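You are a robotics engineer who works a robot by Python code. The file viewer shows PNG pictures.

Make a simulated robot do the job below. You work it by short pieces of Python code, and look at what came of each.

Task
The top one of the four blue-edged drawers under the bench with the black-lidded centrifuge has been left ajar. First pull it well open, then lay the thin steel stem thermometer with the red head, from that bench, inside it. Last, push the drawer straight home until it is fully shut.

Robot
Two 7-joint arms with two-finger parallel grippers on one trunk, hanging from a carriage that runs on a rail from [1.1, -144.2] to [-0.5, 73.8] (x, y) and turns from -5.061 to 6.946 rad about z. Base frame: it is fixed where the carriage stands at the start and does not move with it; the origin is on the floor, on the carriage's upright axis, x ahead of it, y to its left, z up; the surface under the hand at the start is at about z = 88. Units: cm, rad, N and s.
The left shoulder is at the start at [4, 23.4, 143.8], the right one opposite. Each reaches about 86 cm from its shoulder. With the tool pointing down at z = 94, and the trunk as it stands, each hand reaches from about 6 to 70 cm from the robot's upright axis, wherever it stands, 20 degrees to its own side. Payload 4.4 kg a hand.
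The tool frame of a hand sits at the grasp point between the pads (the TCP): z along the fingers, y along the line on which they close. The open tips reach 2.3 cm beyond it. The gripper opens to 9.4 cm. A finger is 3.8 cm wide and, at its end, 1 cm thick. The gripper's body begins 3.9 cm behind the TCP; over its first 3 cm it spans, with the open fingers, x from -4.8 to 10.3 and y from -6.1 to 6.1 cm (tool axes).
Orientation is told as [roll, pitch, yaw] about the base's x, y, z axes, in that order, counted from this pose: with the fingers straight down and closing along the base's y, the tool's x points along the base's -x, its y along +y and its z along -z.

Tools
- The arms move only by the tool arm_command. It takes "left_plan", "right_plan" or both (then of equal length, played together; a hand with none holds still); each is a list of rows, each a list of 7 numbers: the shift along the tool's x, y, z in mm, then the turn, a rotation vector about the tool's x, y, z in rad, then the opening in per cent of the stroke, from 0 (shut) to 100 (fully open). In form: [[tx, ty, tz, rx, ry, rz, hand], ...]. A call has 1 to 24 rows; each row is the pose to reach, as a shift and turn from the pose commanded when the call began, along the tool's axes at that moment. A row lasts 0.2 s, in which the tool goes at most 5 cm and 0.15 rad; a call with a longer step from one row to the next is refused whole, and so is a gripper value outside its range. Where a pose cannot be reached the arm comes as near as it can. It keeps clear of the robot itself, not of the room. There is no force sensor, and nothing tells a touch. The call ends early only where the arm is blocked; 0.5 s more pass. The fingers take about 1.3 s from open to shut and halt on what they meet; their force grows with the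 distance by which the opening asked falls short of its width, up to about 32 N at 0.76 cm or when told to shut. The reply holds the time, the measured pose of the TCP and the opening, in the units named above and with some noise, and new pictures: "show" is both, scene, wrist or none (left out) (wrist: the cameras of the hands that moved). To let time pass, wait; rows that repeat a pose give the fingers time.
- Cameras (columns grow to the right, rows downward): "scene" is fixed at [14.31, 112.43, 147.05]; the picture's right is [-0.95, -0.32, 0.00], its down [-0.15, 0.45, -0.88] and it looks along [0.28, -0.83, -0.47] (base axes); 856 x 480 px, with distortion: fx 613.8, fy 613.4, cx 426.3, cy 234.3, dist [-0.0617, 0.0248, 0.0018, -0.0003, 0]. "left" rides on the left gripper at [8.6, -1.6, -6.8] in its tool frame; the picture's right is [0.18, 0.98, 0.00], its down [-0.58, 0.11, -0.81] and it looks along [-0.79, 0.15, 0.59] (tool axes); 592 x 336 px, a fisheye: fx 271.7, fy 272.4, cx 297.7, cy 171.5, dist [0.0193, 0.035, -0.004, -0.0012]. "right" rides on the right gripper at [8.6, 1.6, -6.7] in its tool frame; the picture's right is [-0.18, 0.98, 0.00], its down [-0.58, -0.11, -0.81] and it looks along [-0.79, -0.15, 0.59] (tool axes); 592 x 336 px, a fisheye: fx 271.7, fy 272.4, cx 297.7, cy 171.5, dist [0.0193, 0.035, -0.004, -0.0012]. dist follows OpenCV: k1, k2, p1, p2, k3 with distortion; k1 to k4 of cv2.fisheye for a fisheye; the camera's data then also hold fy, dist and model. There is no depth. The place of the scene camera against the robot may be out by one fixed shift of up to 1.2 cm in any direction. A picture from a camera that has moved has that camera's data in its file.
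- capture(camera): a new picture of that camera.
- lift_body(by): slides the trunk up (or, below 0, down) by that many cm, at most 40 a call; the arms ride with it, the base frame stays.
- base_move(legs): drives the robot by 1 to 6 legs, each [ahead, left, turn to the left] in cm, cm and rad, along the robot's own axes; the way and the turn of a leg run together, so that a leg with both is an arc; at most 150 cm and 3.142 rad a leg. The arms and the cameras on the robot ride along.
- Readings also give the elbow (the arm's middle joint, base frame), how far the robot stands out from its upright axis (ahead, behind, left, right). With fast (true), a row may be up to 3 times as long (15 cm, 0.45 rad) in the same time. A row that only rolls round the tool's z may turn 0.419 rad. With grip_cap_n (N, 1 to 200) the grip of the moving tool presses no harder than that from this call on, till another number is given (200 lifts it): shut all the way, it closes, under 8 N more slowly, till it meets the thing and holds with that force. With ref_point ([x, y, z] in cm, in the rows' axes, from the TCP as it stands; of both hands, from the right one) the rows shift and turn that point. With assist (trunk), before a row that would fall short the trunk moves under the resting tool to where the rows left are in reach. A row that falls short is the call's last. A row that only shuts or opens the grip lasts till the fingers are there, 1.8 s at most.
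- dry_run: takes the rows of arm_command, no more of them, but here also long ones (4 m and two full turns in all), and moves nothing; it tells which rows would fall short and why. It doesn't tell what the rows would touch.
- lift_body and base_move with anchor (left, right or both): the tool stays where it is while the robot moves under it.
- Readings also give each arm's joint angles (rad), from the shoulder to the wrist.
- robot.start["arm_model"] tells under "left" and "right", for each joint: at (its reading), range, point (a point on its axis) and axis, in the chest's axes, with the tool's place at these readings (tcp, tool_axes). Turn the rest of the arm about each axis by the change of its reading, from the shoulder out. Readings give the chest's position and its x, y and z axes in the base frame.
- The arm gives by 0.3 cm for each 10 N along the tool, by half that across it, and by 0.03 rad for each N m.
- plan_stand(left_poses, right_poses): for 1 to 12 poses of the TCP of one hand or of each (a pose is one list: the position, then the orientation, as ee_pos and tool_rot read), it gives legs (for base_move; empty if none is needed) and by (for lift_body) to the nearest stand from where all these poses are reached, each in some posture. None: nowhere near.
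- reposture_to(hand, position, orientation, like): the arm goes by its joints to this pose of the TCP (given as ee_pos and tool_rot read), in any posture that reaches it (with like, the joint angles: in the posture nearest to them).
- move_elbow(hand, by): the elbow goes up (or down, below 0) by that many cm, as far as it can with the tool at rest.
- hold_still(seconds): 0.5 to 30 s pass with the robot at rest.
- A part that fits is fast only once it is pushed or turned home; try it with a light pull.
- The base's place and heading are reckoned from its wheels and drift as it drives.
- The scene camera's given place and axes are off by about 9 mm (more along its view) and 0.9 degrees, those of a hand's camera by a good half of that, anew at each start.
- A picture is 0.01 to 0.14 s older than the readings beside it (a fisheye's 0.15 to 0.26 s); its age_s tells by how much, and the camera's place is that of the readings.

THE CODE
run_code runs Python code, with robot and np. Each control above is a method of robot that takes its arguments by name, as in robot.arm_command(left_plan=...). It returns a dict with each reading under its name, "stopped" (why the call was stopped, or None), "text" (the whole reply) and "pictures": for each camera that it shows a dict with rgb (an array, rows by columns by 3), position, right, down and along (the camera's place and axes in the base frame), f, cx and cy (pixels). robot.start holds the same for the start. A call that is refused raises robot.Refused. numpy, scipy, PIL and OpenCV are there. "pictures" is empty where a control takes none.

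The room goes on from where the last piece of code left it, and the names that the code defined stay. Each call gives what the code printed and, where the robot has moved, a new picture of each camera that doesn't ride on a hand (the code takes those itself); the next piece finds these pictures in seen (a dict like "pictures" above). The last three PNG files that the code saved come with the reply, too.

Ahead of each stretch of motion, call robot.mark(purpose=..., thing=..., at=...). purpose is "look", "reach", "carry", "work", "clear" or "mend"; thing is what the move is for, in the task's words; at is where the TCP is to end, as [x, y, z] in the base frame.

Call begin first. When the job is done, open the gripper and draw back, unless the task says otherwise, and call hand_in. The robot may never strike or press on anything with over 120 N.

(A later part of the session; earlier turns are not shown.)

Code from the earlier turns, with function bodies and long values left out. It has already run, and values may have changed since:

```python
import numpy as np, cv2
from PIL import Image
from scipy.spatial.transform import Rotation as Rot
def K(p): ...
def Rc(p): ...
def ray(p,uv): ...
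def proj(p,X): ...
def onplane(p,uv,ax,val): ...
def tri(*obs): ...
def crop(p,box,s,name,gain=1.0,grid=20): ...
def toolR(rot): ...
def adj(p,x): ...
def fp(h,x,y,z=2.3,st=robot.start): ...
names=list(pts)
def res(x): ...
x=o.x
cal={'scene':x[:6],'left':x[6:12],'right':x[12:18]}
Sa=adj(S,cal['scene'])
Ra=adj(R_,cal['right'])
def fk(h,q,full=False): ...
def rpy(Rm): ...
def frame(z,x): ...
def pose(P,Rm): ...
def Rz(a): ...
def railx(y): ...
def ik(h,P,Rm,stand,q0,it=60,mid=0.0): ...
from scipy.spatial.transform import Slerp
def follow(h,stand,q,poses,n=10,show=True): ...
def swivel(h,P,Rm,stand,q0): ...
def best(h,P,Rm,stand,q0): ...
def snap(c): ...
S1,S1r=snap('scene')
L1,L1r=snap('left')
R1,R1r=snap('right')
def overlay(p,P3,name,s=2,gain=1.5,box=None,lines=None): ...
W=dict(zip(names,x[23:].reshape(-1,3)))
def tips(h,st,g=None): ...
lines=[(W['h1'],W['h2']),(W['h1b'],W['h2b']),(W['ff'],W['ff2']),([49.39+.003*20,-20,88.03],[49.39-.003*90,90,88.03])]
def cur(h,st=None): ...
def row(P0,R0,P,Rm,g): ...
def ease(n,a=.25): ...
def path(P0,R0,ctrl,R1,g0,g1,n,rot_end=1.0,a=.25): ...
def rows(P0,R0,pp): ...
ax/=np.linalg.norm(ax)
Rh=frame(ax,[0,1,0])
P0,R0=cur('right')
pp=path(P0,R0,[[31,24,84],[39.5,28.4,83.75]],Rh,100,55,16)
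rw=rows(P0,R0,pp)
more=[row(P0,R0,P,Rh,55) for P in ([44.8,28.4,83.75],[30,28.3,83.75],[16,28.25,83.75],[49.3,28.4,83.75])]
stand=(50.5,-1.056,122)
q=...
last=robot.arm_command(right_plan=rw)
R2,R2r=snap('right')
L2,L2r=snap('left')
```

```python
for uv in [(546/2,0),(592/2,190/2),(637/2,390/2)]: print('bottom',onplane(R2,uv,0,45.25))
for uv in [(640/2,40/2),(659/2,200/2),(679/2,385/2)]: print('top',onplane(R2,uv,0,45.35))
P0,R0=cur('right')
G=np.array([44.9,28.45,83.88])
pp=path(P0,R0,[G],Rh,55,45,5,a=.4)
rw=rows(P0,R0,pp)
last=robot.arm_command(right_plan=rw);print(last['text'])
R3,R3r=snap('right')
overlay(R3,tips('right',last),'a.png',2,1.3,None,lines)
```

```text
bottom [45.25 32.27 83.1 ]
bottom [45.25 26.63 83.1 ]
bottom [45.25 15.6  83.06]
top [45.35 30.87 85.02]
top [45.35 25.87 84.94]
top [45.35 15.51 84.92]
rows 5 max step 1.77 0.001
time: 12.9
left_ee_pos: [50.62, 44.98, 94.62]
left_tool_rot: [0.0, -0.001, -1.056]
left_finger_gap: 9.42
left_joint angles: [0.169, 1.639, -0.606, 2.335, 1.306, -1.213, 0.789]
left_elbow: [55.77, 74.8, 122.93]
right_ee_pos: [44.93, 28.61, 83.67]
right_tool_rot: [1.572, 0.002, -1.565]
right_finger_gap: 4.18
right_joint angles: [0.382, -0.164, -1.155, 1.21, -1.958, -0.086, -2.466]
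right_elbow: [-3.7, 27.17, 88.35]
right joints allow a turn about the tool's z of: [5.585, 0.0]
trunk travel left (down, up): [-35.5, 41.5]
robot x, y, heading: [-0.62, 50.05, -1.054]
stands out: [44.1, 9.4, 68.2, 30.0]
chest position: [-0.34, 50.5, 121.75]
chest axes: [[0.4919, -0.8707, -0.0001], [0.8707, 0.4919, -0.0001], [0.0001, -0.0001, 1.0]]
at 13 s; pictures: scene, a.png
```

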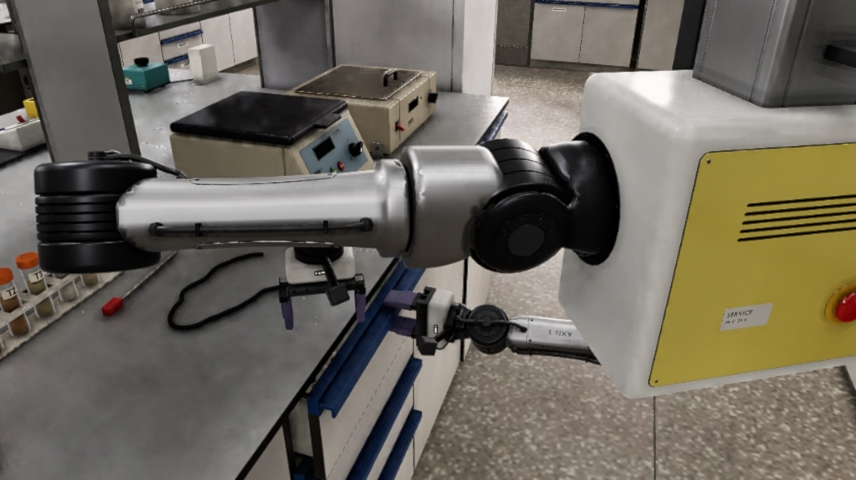

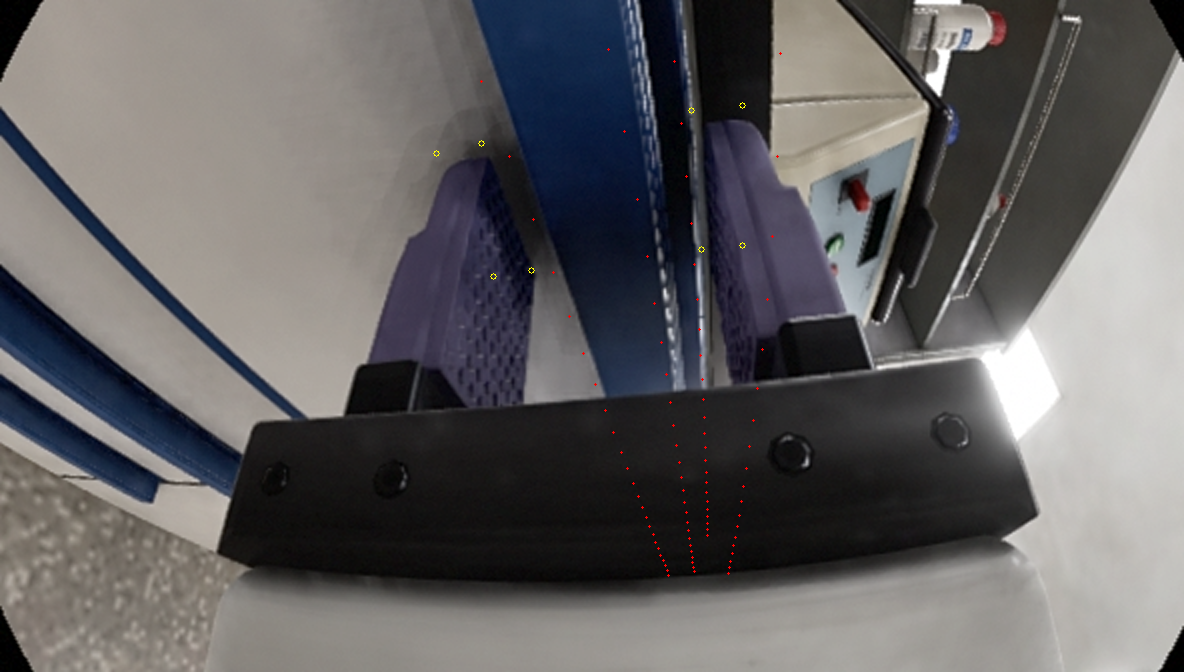

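```python
last=robot.arm_command(right_plan=[[0,3,0,0,0,0,35],[0,3,0,0,0,0,0]]);print(last['text'])
R4,R4r=snap('right')
overlay(R4,[],'a.png',2,1.3,None,None)
P0,R0=cur('right')
pp=path(P0,R0,[P0-ax*30],R0,0,0,16)
print(robot.dry_run(right_plan=rows(P0,R0,pp))['text'])
```

```text
time: 14.9
left_ee_pos: [50.64, 44.98, 94.63]
left_tool_rot: [0.0, -0.001, -1.056]
left_finger_gap: 9.42
left_joint angles: [0.169, 1.639, -0.606, 2.337, 1.309, -1.213, 0.787]
left_elbow: [55.77, 74.8, 122.93]
right_ee_pos: [44.78, 28.45, 83.92]
right_tool_rot: [1.572, 0.0, -1.565]
right_finger_gap: 2.19
right_joint angles: [0.396, -0.157, -1.175, 1.218, -1.808, -0.096, -2.597]
right_elbow: [-3.82, 26.6, 88.62]
right joints allow a turn about the tool's z of: [5.585, 0.0]
trunk travel left (down, up): [-35.5, 41.5]
robot x, y, heading: [-0.62, 50.05, -1.054]
stands out: [44.2, 9.4, 68.2, 30.0]
chest position: [-0.32, 50.5, 121.68]
chest axes: [[0.4919, -0.8707, 0.0], [0.8707, 0.4919, 0.0001], [-0.0001, -0.0001, 1.0]]
rows 16 max step 2.5 0.0
every row is in reach
at 15 s; pictures: scene, a.png
```

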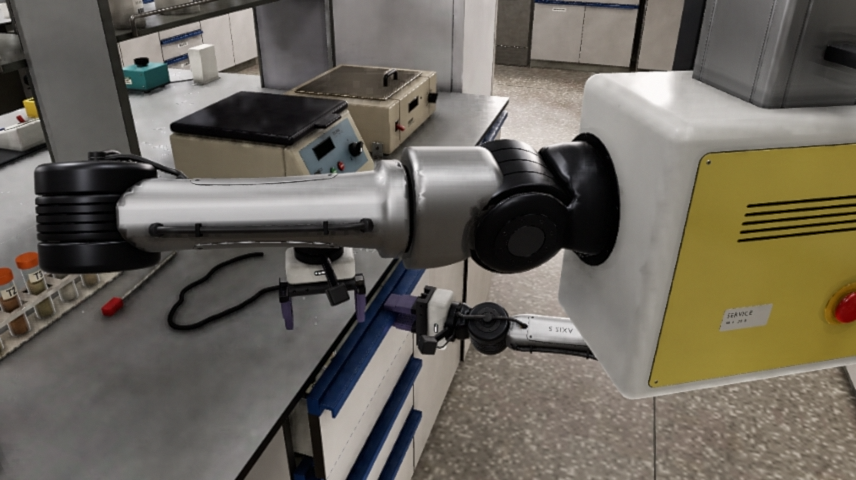

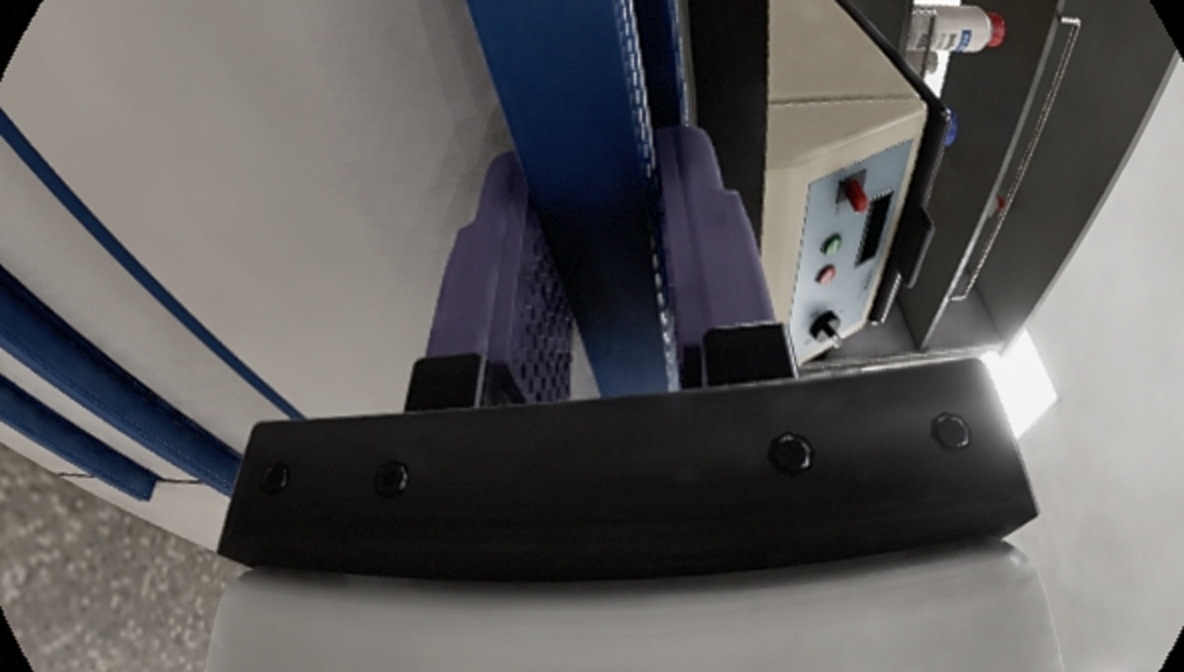

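```python
g=last['right_finger_gap']/2
ls=[(fp('right',a+.16,b,2.39,last),fp('right',a+.16,b,-2,last)) for a in (-1.9,1.9) for b in (g,-g)]
ls+=[(fp('right',-6,b,.5,last),fp('right',6,b,.5,last)) for b in (g,-g)]
overlay(R4,[],'a.png',6,2.0,(200,50,400,210),ls)
L4,_=snap('left');crop(L4,(80,60,240,200),6,'b.png',1.5)
```

```text
at 15 s; pictures: a.png, b.png
```

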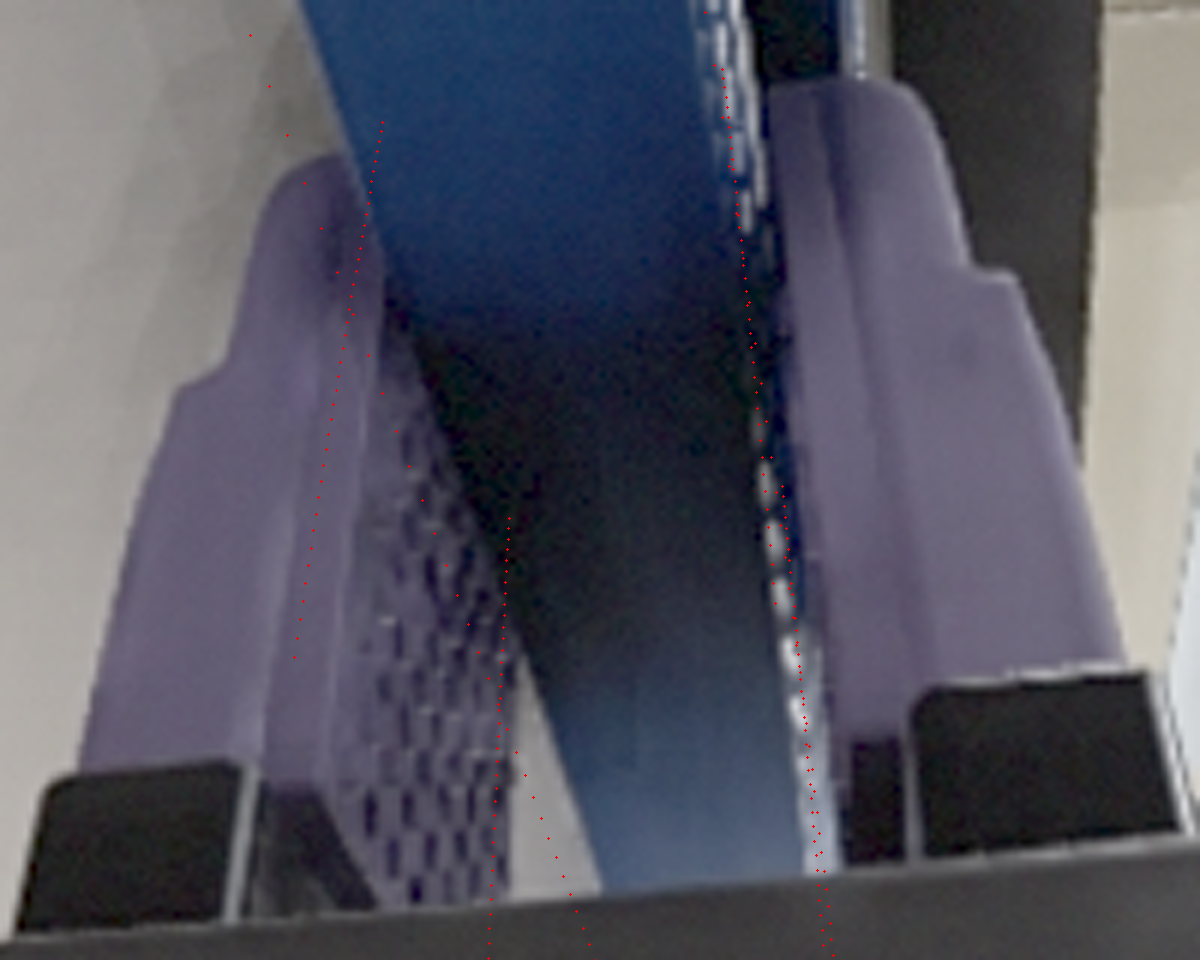

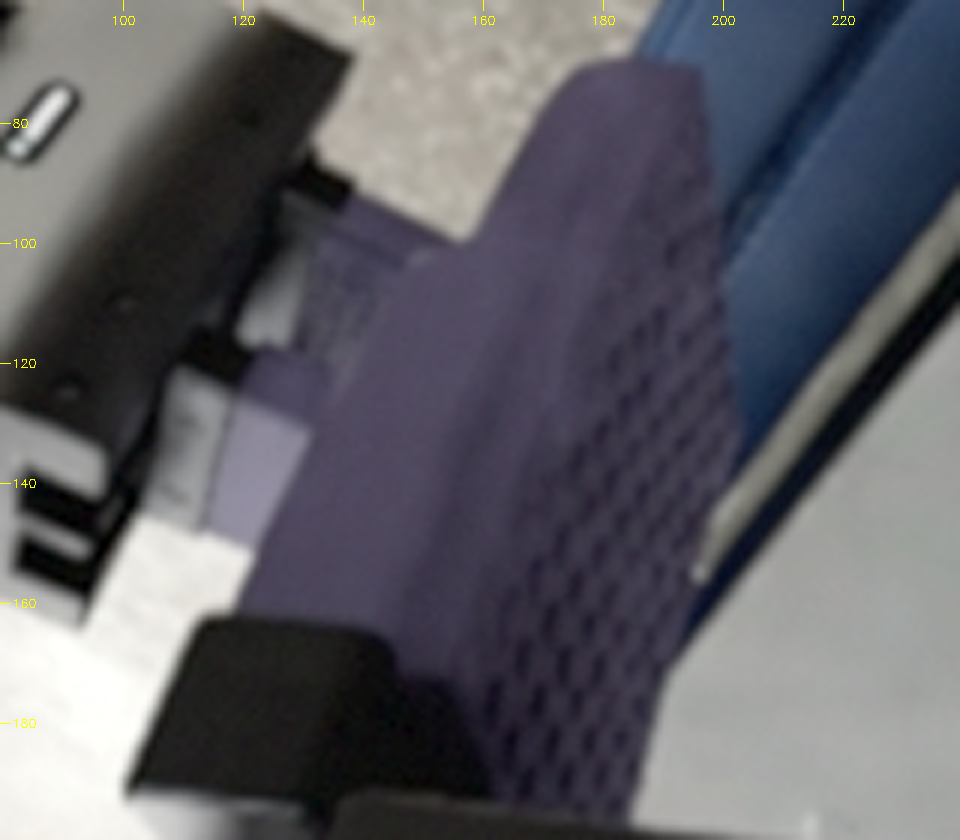

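```python
P0,R0=cur('right');Pgrip=P0.copy()
robot.mark(purpose='work',thing='top blue-edged drawer',at=[float(v) for v in P0-ax*26])
rw=[[0,0,float(-260*e),0,0,0,0] for e in ease(18,.3)]
last=robot.arm_command(right_plan=rw);print(last['text'])
R5,_=snap('right');L5,_=snap('left');S5,_=snap('scene')
overlay(R5,[],'a.png',2,1.3);overlay(L5,[],'b.png',2,1.3);crop(S5,(280,230,600,480),4,'c.png',1.3)
```

```text
time: 18.7
left_ee_pos: [50.67, 44.99, 94.63]
left_tool_rot: [0.0, -0.001, -1.056]
left_finger_gap: 9.42
left_joint angles: [0.169, 1.639, -0.606, 2.335, 1.306, -1.213, 0.789]
left_elbow: [55.77, 74.8, 122.93]
right_ee_pos: [19.09, 28.25, 83.84]
right_tool_rot: [1.572, 0.0, -1.565]
right_finger_gap: 2.19
right_joint angles: [-0.054, 0.41, -0.984, 1.965, -1.967, 0.035, -2.569]
right_elbow: [-29.64, 29.58, 86.56]
right joints allow a turn about the tool's z of: [5.061, -1.222]
trunk travel left (down, up): [-35.5, 41.5]
robot x, y, heading: [-0.62, 50.05, -1.054]
stands out: [35.3, 9.4, 68.3, 43.5]
chest position: [-0.3, 50.51, 121.75]
chest axes: [[0.4919, -0.8706, 0.0], [0.8706, 0.4919, 0.0003], [-0.0003, -0.0001, 1.0]]
at 19 s; pictures: scene, a.png, b.png, c.png
```

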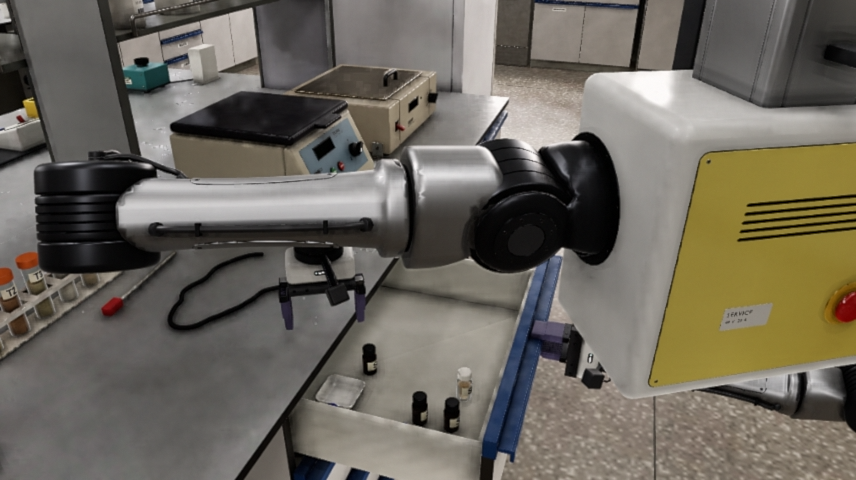

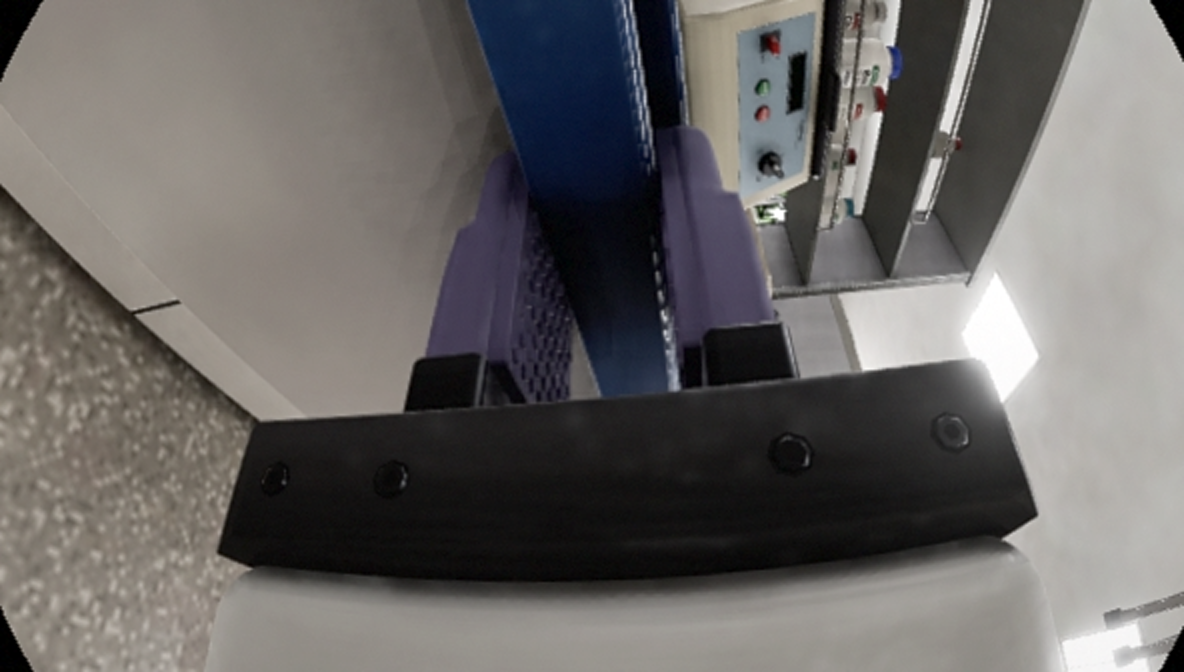

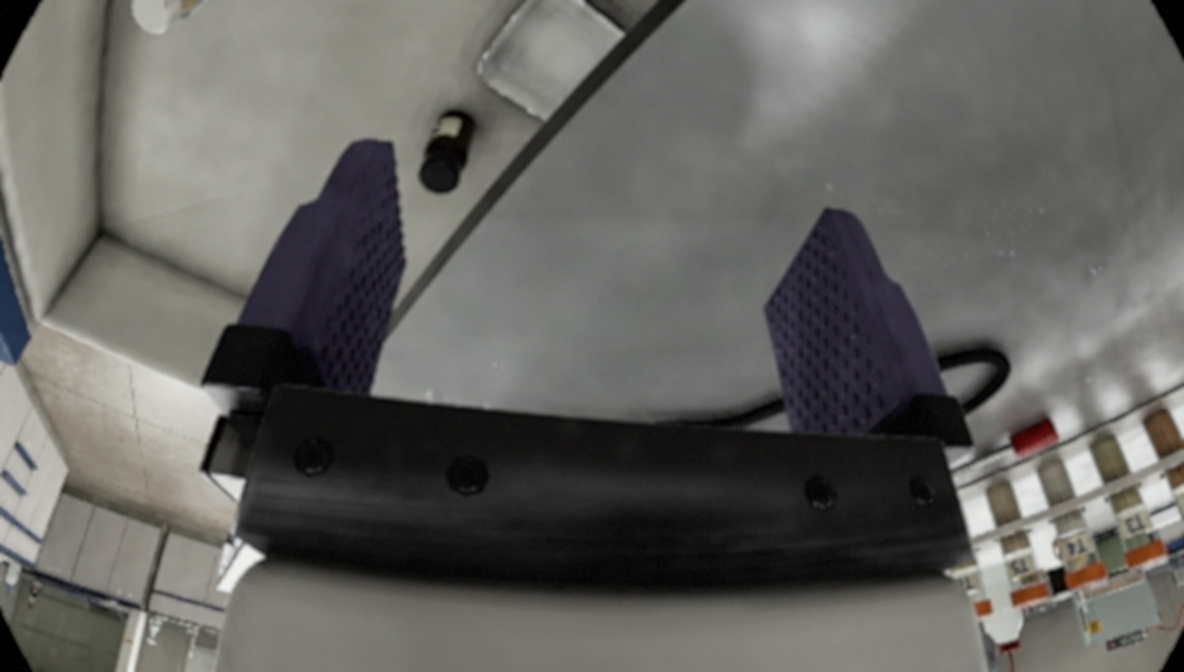

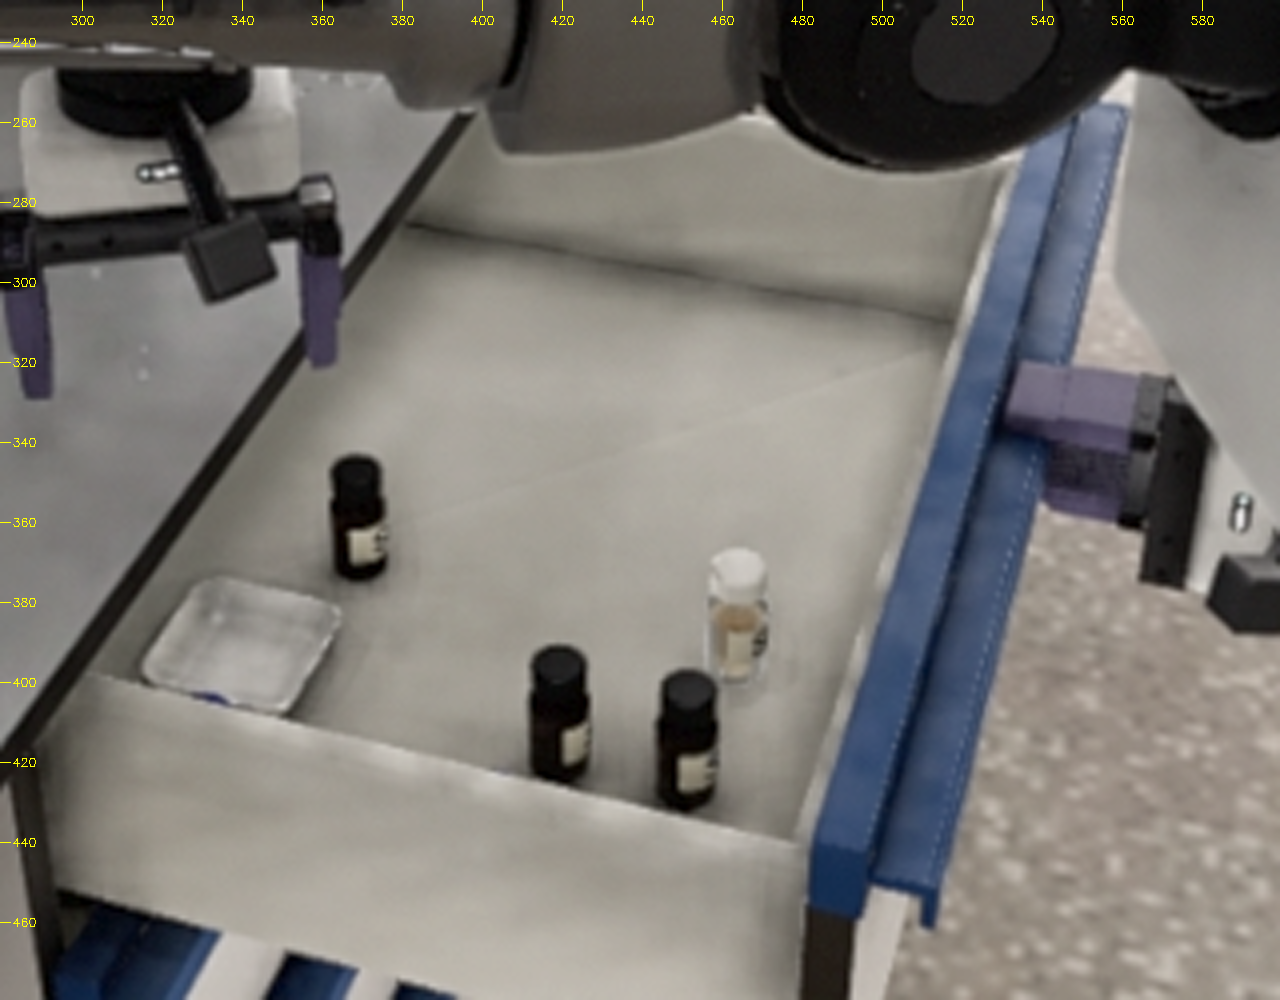

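```python
print('far floor corner',tri((S5,(517.5,310)),(L5,(51.5,116))))
print('far top corner',tri((S5,(531,271)),(L5,(21,160))))
print('vial cap',tri((S5,(368.5,346.5)),(L5,(219.5,88))))
print('white cap',tri((S5,(464,370.5)),(L5,(76,8))))
print('dish corner',tri((S5,(364,383.5)),(L5,(239,35))))
# floor/far wall junction in both views
def planeof(p,a,b):
    o,d1=ray(p,a);_,d2=ray(p,b);n=np.cross(d1,d2);return n/np.linalg.norm(n),o
def line2(A,B,xs):
    (n1,o1),(n2,o2)=A,B
    return [np.linalg.solve(np.array([n1,n2,[1,0,0]]),[n1@o1,n2@o2,xx]) for xx in xs]
print('junction',line2(planeof(S5,(383,286),(515,309.7)),planeof(L5,(53,116.5),(122,148)),[26,35,45]))
crop(L5,(0,0,330,220),4,'a.png',1.3)
for zf in (73.0,73.7,74.4):
    print(zf,[onplane(S5,uv,2,zf).round(1) for uv in [(369,371),(419.5,421),(451,427),(463.5,395),(383,286),(517.5,310),(364,387),(333,377)]])
```

```text
far floor corner (array([26.68,  6.51, 73.05]), [np.float64(0.08), np.float64(0.08)])
far top corner (array([25.15,  3.5 , 81.37]), [np.float64(0.14), np.float64(0.14)])
vial cap (array([49.7 , 31.64, 76.64]), [np.float64(0.18), np.float64(0.18)])
white cap (array([31.51, 32.47, 76.79]), [np.float64(0.05), np.float64(0.05)])
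dish corner (array([48.6 , 36.57, 72.45]), [np.float64(0.1), np.float64(0.1)])
junction [array([26.  ,  3.36, 70.91]), array([35.  ,  4.52, 71.62]), array([45.  ,  5.81, 72.41])]
73.0 [array([48.7, 33.7, 73. ]), array([36.2, 42.4, 73. ]), array([31. , 42.1, 73. ]), array([30.9, 34.3, 73. ]), array([56.5,  6.8, 73. ]), array([26.7,  6.3, 73. ]), array([47.9, 37.9, 73. ]), array([54.2, 37.3, 73. ])]
73.7 [array([48.4, 34.5, 73.7]), array([36. , 43.1, 73.7]), array([30.8, 42.7, 73.7]), array([30.8, 35. , 73.7]), array([56.1,  7.8, 73.7]), array([26.6,  7.3, 73.7]), array([47.6, 38.6, 73.7]), array([53.8, 38. , 73.7])]
74.4 [array([48. , 35.2, 74.4]), array([35.8, 43.7, 74.4]), array([30.6, 43.4, 74.4]), array([30.6, 35.7, 74.4]), array([55.7,  8.8, 74.4]), array([26.5,  8.3, 74.4]), array([47.3, 39.3, 74.4]), array([53.4, 38.7, 74.4])]
at 19 s; pictures: a.png
```

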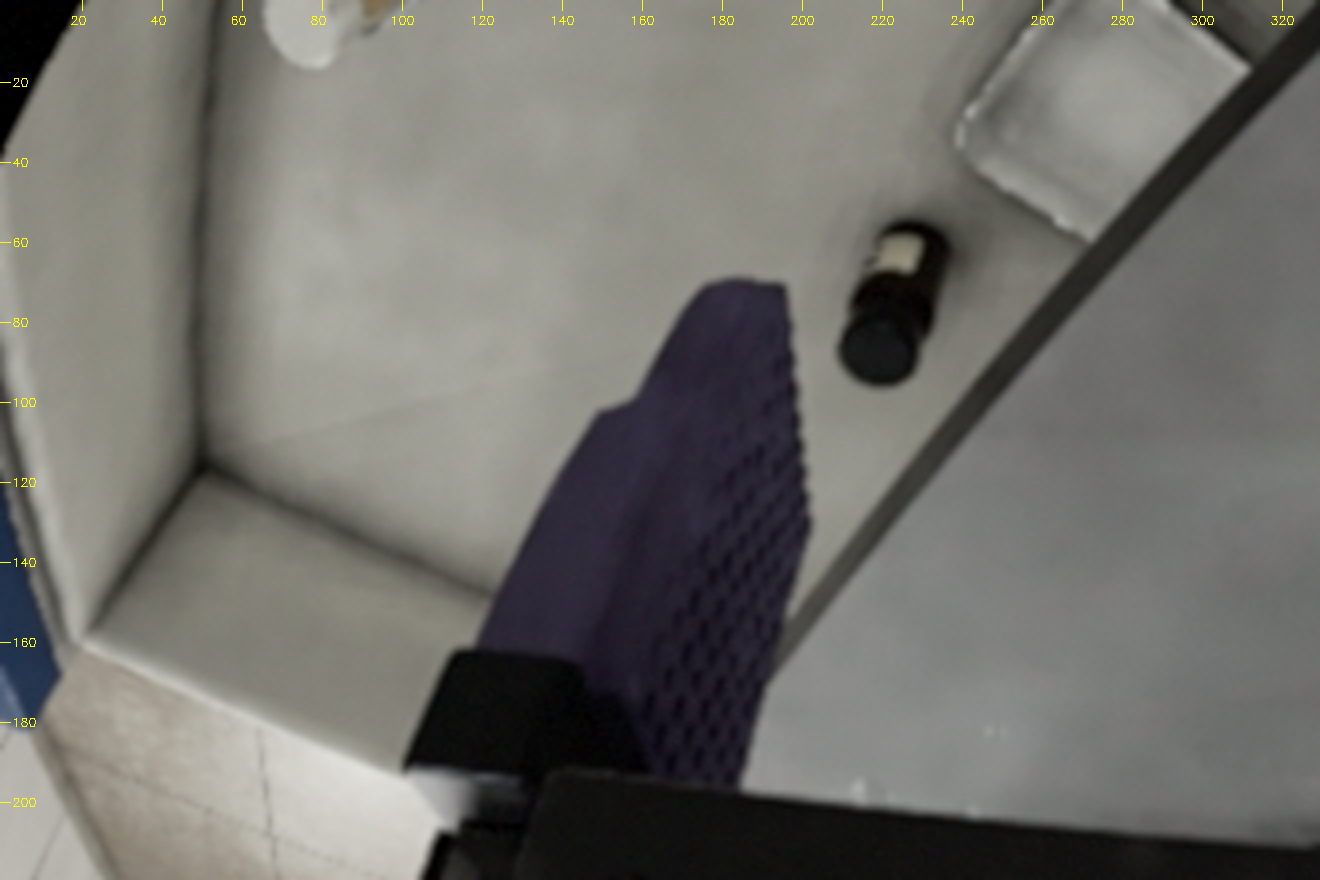

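```python
print('vial base',tri((S5,(369.3,371)),(L5,(229.5,61.5))))
print('head',tri((S5,(112,306)),(L5,(517,217.5)),(Ra,(551,134))))
print('column',[onplane(Sa,uv,2,88) for uv in [(63,197),(130,240),(152,227)]])
print('caps',[onplane(Sa,uv,0,97.5) for uv in [(98,217),(76,230),(53,243),(28,259)]])
Rt=frame([0,0,-1],[-.078,1,0])
P0,R0=cur('left')
H=np.array([87.0,49.2,95.5])
pp=path(P0,R0,[[70,48,98],H],Rt,100,50,14)
rw=rows(P0,R0,pp)
print(robot.dry_run(left_plan=rw+[row(P0,R0,[88,49.1,90.5],Rt,50)])['text'])
q=np.array(last['left_joint angles']);stand=(50.5,-1.056,121.75)
for P,Rm,g in pp:
    q,e,Pj=ik('left',P,Rm,stand,q)
print(P,q,round(e,2),Pj[3].round(0))
q=follow('left',stand,q,[([88,49.1,90.5],Rt),([87,49,95],Rt),([60,40,95],Rt),([45,30,95],Rt),([39,28,90],Rt),([39,28,80],Rt),([39,28,73.8],Rt)])
```

```text
vial base (array([49.68, 31.89, 71.11]), [np.float64(0.2), np.float64(0.2)])
head (array([88.03, 49.09, 88.44]), [np.float64(0.01), np.float64(0.08), np.float64(0.06)])
column [array([131.5 ,  17.29,  88.  ]), array([101.97,  28.96,  88.  ]), array([101.57,  22.89,  88.  ])]
caps [array([97.5 , 38.91, 98.65]), array([97.5 , 43.97, 98.59]), array([97.5 , 48.84, 98.63]), array([97.5 , 53.84, 98.38])]
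rows 14 max step 3.5 0.042
every row is in reach
[87.  49.2 95.5] [ 0.75  1.17 -0.48  0.85  1.15 -1.6  -0.93] 0.0 [ 58.  64. 112.]
    left [88.  49.1 90.5] err 0.01 q [ 0.79  1.08 -0.51  0.66  1.1  -1.5  -1.03] marg 0.51 elbow [ 58.  61. 110.] wrist [ 88.  49. 107.]
    left [87 49 95] err 0.01 q [ 0.75  1.16 -0.48  0.84  1.15 -1.59 -0.93] marg 0.41 elbow [ 58.  64. 112.] wrist [ 87.  49. 111.]
    left [60 40 95] err 0.01 q [ 0.23  1.37 -0.4   1.99  1.33 -1.51  0.05] marg 0.5 elbow [ 56.  72. 114.] wrist [ 60.  40. 111.]
    left [45 30 95] err 0.0 q [ 0.53  0.92 -0.61  2.18  1.11 -1.89  0.46] marg 0.11 elbow [ 54.  60. 102.] wrist [ 45.  30. 111.]
    left [39 28 90] err 0.01 q [ 0.5   0.77 -0.74  2.18  0.95 -1.88  0.55] marg 0.13 elbow [51. 57. 98.] wrist [ 39.  28. 106.]
    left [39 28 80] err 0.02 q [ 0.38  0.75 -0.83  2.    0.78 -1.66  0.45] marg 0.35 elbow [49. 59. 96.] wrist [39. 28. 96.]
    left [39.  28.  73.8] err 0.01 q [ 0.33  0.7  -0.87  1.85  0.7  -1.52  0.4 ] marg 0.48 elbow [47. 59. 94.] wrist [39. 28. 90.]
at 19 s; pictures: scene
```

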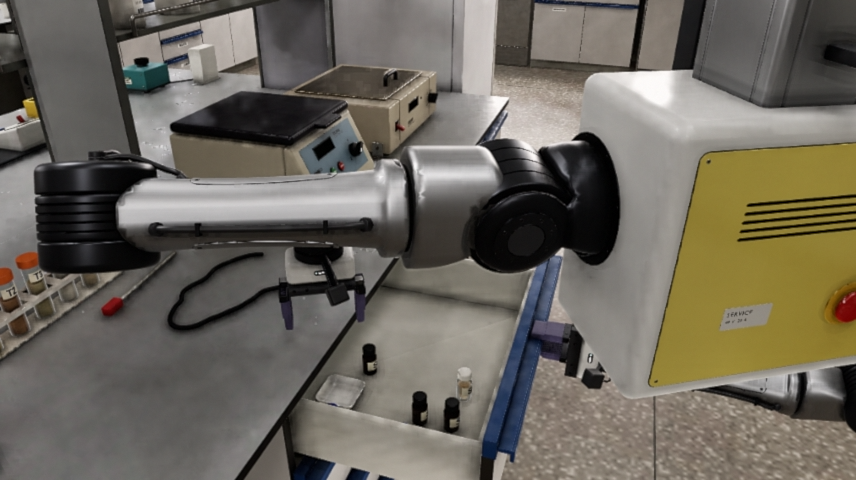

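```python
robot.mark(purpose='reach',thing='stem thermometer with the red head',at=[88.0,49.1,90.5])
last=robot.arm_command(left_plan=rw);print(last['text'])
L6,L6r=snap('left');S6,_=snap('scene')
overlay(L6,[[88.03,49.09,88.44],[89.62,28.5,88.3]],'a.png',2,1.2)
crop(S6,(0,150,260,360),4,'b.png',1.3)
```

```text
time: 22.2
left_ee_pos: [86.91, 49.45, 95.58]
left_tool_rot: [0.004, -0.003, -1.495]
left_finger_gap: 4.72
left_joint angles: [0.735, 1.185, -0.492, 0.862, 1.176, -1.588, -0.925]
left_elbow: [57.74, 64.33, 112.14]
right_ee_pos: [19.06, 28.25, 83.84]
right_tool_rot: [1.574, 0.0, -1.567]
right_finger_gap: 2.18
right_joint angles: [-0.052, 0.412, -0.988, 1.965, -1.965, 0.028, -2.569]
right_elbow: [-29.85, 29.48, 86.16]
left joints allow a turn about the tool's z of: [2.094, -4.014]
trunk travel left (down, up): [-35.5, 41.5]
robot x, y, heading: [-0.62, 50.05, -1.054]
stands out: [49.0, 9.4, 80.9, 43.6]
chest position: [-0.34, 50.52, 121.76]
chest axes: [[0.4919, -0.8707, -0.0002], [0.8707, 0.4919, 0.0001], [0.0001, -0.0002, 1.0]]
at 22 s; pictures: scene, a.png, b.png
```

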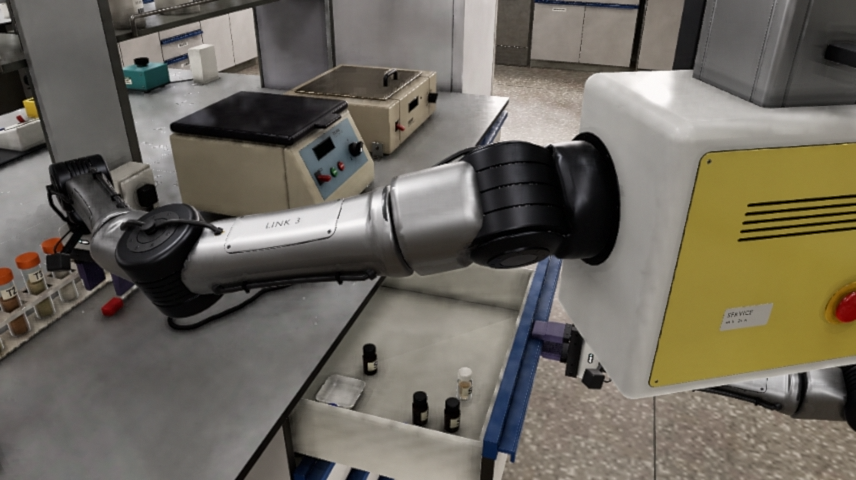

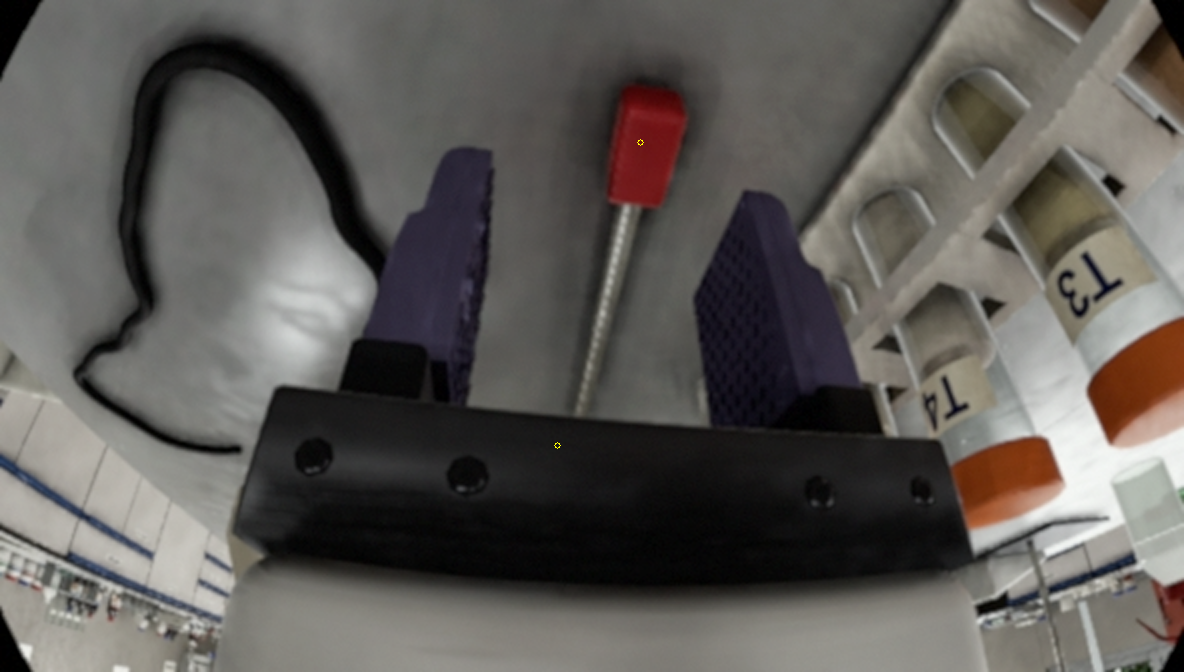

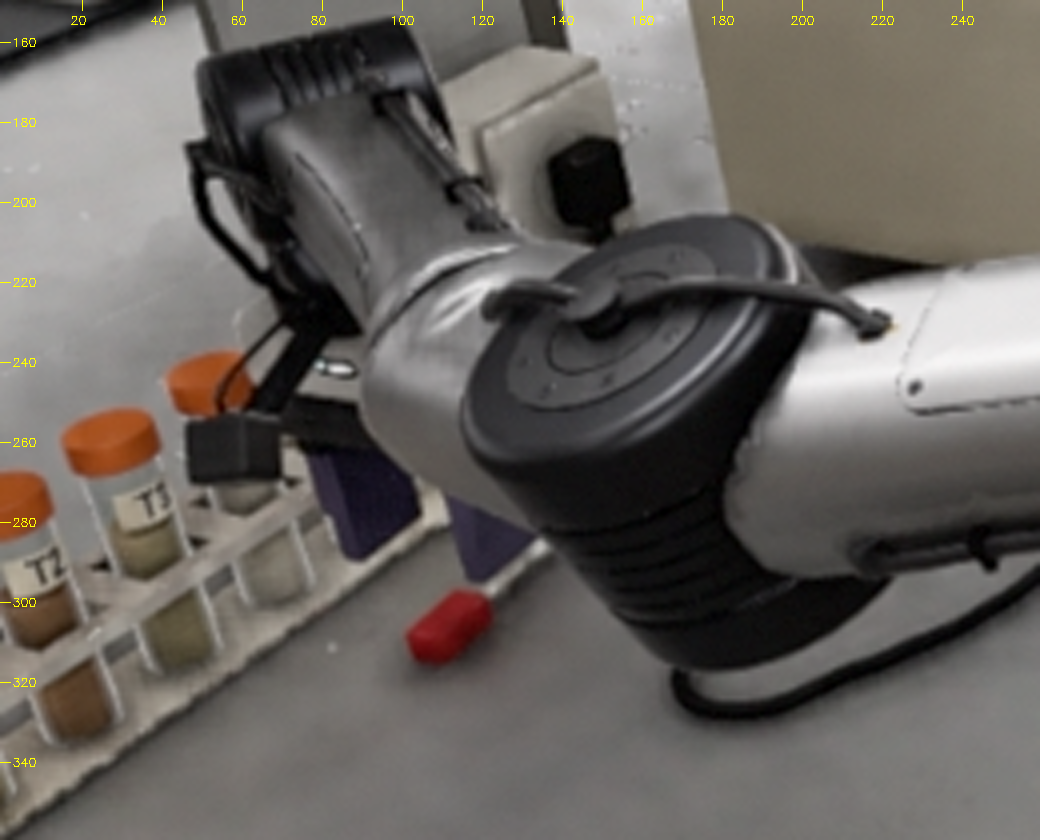

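```python
crop(L6,(280,30,370,130),9,'a.png',1.3,10)
crop(Sa,(95,288,130,322),24,'b.png',1.5,5)
print('centre',tri((Sa,(112,306)),(L6,(323.3,73))))
print('stem at head',tri((Sa,(121.3,298.3)),(L6,(315,102))))
for uv in [(315,103),(303,150),(290,205)]: print('stem',onplane(L6,uv,2,88.45))
for uv in [(311.5,56),(342.5,59),(304.5,100),(330,103)]: print('top',onplane(L6,uv,2,89.2))
print('capT4',tri((Sa,(53,243)),(L6,(507,250))), 'capT3',tri((Sa,(28,259)),(L6,(585,198))))
print('rack edge',[onplane(L6,uv,2,88) for uv in [(478,0),(440,63),(402,114)]])
print('cable',tri((Sa,(168,319)),(L6,(112,27))))
```

```text
centre (array([88.39, 48.81, 88.17]), [np.float64(0.01), np.float64(0.01)])
stem at head (array([88.58, 46.42, 88.13]), [np.float64(0.02), np.float64(0.02)])
stem [88.52 46.62 88.45]
stem [89.01 41.89 88.45]
stem [90.02 33.13 88.45]
top [87.16 50.33 89.2 ]
top [88.83 50.61 89.2 ]
top [87.62 47.27 89.2 ]
top [89.2  47.45 89.2 ]
capT4 (array([96.18, 49.96, 99.38]), [np.float64(0.1), np.float64(0.1)]) capT3 (array([96.98, 54.12, 98.81]), [np.float64(0.15), np.float64(0.15)])
rack edge [array([95.1 , 56.43, 88.  ]), array([95.26, 51.86, 88.  ]), array([95.02, 47.14, 88.  ])]
cable (array([75.87, 50.13, 89.2 ]), [np.float64(0.21), np.float64(0.21)])
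at 22 s; pictures: a.png, b.png
```

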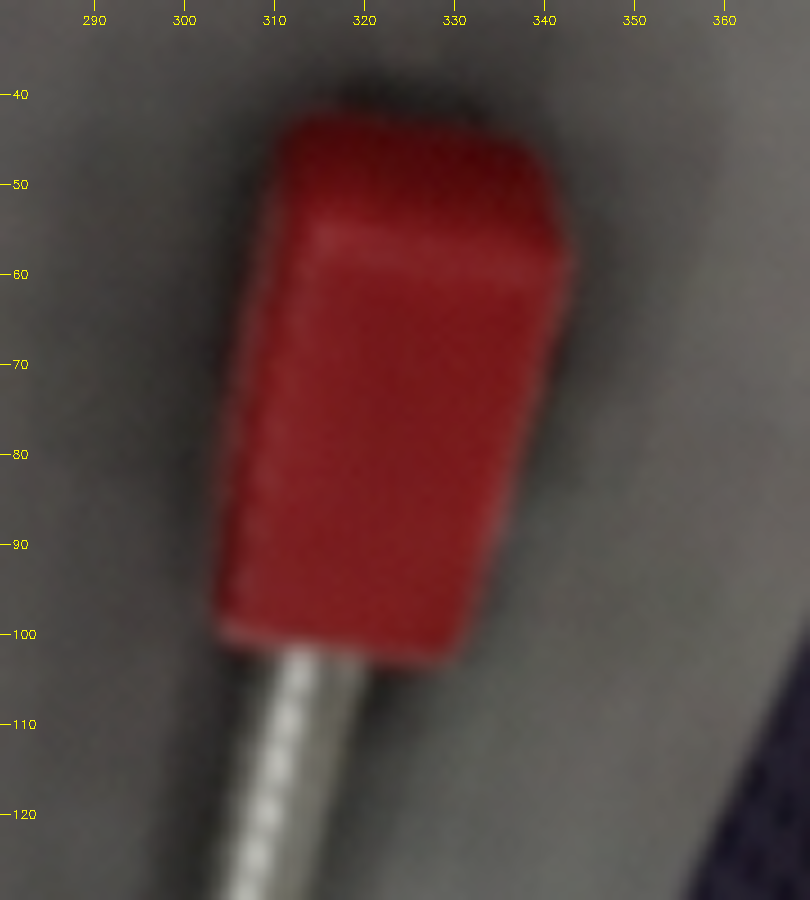

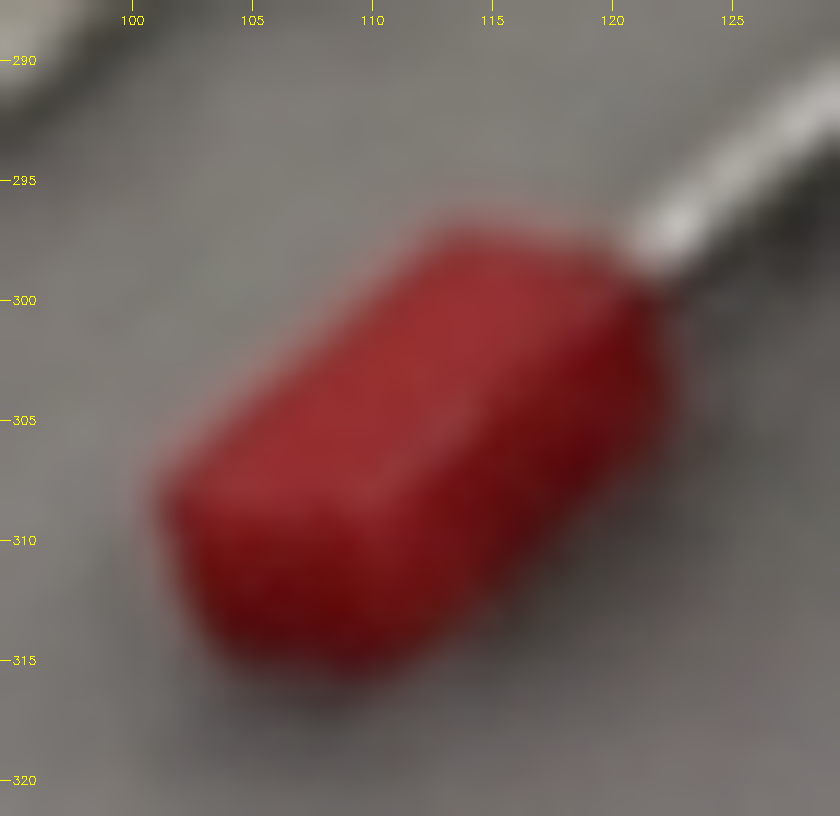

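```python
crop(L6,(440,130,592,290),6,'a.png',1.3,10)
crop(Ra,(490,140,592,225),9,'b.png',1.3,10)
print('T4',tri((Sa,(53,243)),(Ra,(549,204))),'T3',tri((Sa,(28,259)),(Ra,(566,201))))
# gripper rail width from the hand camera
Pl,Rl=cur('left')
for uv in [(139,193),(471,220)]:
    o,d=ray(L6,uv);o=Rl.T@(o-Pl);d=Rl.T@d;print('rail corner',o+d*(-3.9-o[2])/d[2])
for uv in [(112,300),(488,300)]:
    o,d=ray(L6,uv);o=Rl.T@(o-Pl);d=Rl.T@d;print('body edge',o+d*(2.5-o[0])/d[0])
```

```text
T4 (array([97.64, 48.77, 98.69]), [np.float64(0.12), np.float64(0.12)]) T3 (array([97.6 , 53.84, 98.64]), [np.float64(0.27), np.float64(0.27)])
rail corner [ 2.87 -4.36 -3.9 ]
rail corner [ 2.92  4.07 -3.9 ]
body edge [ 2.5  -4.47 -6.21]
body edge [ 2.5   4.34 -6.07]
at 22 s; pictures: a.png, b.png
```

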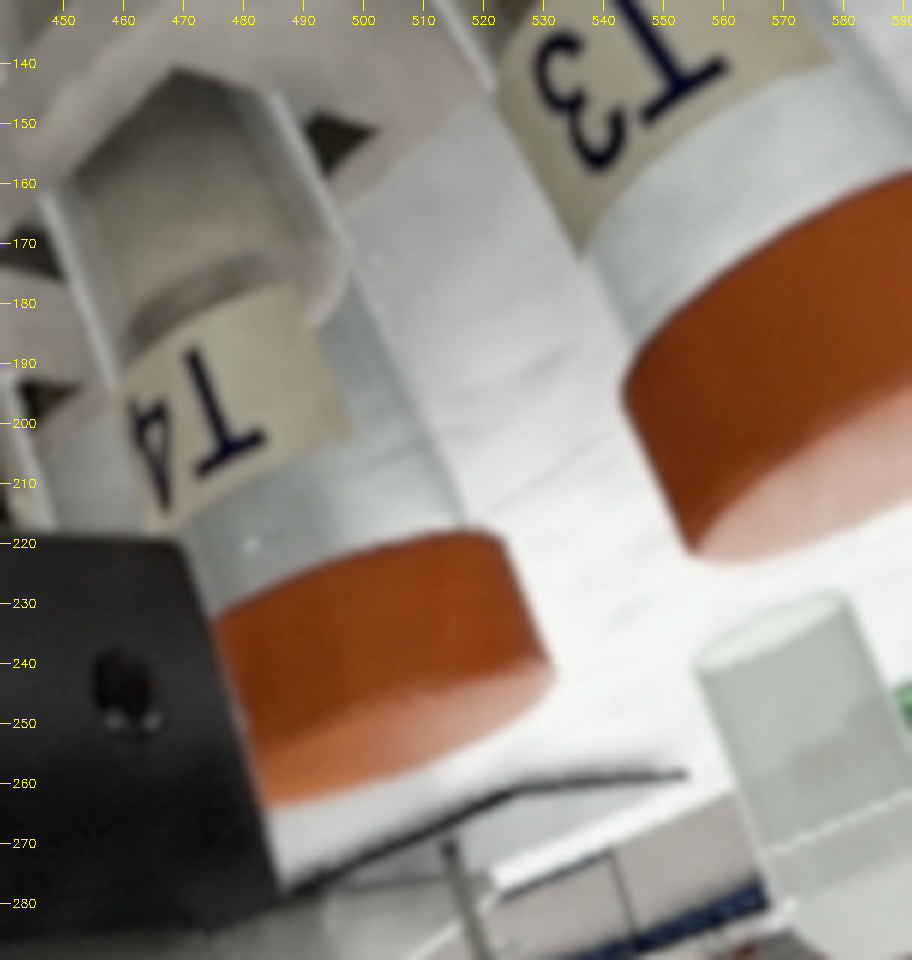

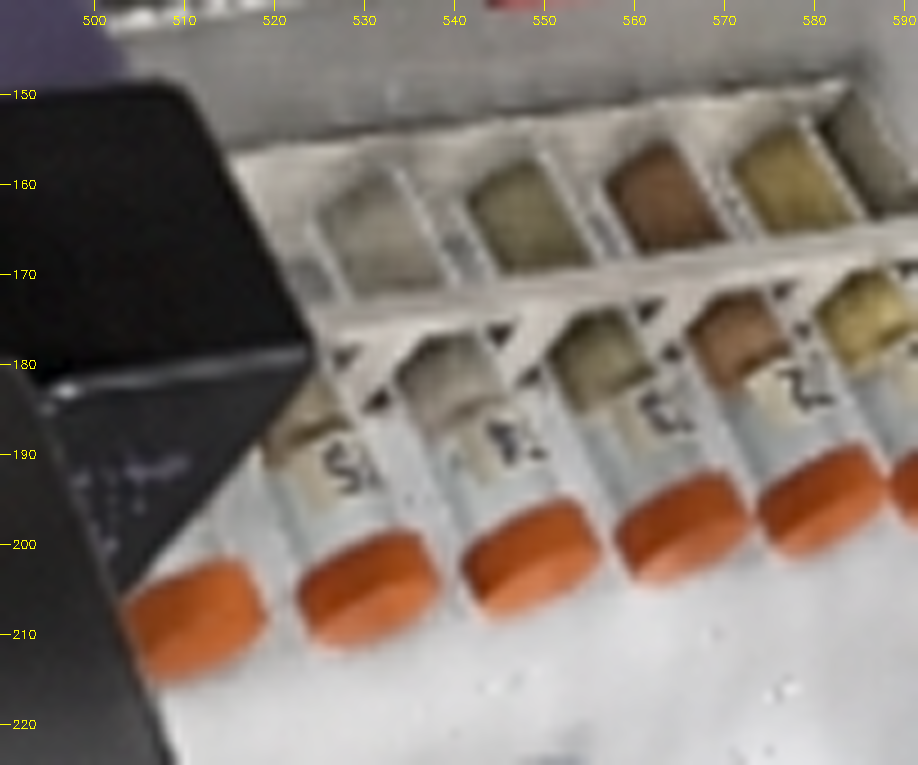

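```python
Rt=frame([0,0,-1],[-.10,1,0])
P0,R0=cur('left')
GT=np.array([88.27,48.7,90.6])
pp=path(P0,R0,[[88.27,48.7,94.0],GT],Rt,50,42,6,a=.4)
rw=rows(P0,R0,pp)
last=robot.arm_command(left_plan=rw);print(last['text'])
L7,L7r=snap('left');S7,_=snap('scene')
overlay(L7,[],'a.png',2,1.2)
overlay(S7,tips('left',last),'b.png',10,1.4,(70,255,160,335))
```

```text
rows 6 max step 1.43 0.007
time: 23.9
left_ee_pos: [88.29, 48.64, 90.35]
left_tool_rot: [-0.006, 0.005, -1.469]
left_finger_gap: 3.96
left_joint angles: [0.843, 1.054, -0.534, 0.593, 1.079, -1.499, -1.031]
left_elbow: [57.85, 59.79, 110.59]
right_ee_pos: [19.05, 28.25, 83.84]
right_tool_rot: [1.574, 0.0, -1.567]
right_finger_gap: 2.18
right_joint angles: [-0.052, 0.41, -0.988, 1.965, -1.967, 0.03, -2.569]
right_elbow: [-29.85, 29.48, 86.16]
left joints allow a turn about the tool's z of: [1.92, -4.189]
trunk travel left (down, up): [-35.5, 41.5]
robot x, y, heading: [-0.62, 50.05, -1.054]
stands out: [50.7, 9.4, 81.7, 43.6]
chest position: [-0.35, 50.52, 121.76]
chest axes: [[0.4919, -0.8707, -0.0003], [0.8707, 0.4919, 0.0], [0.0001, -0.0003, 1.0]]
at 24 s; pictures: scene, a.png, b.png
```

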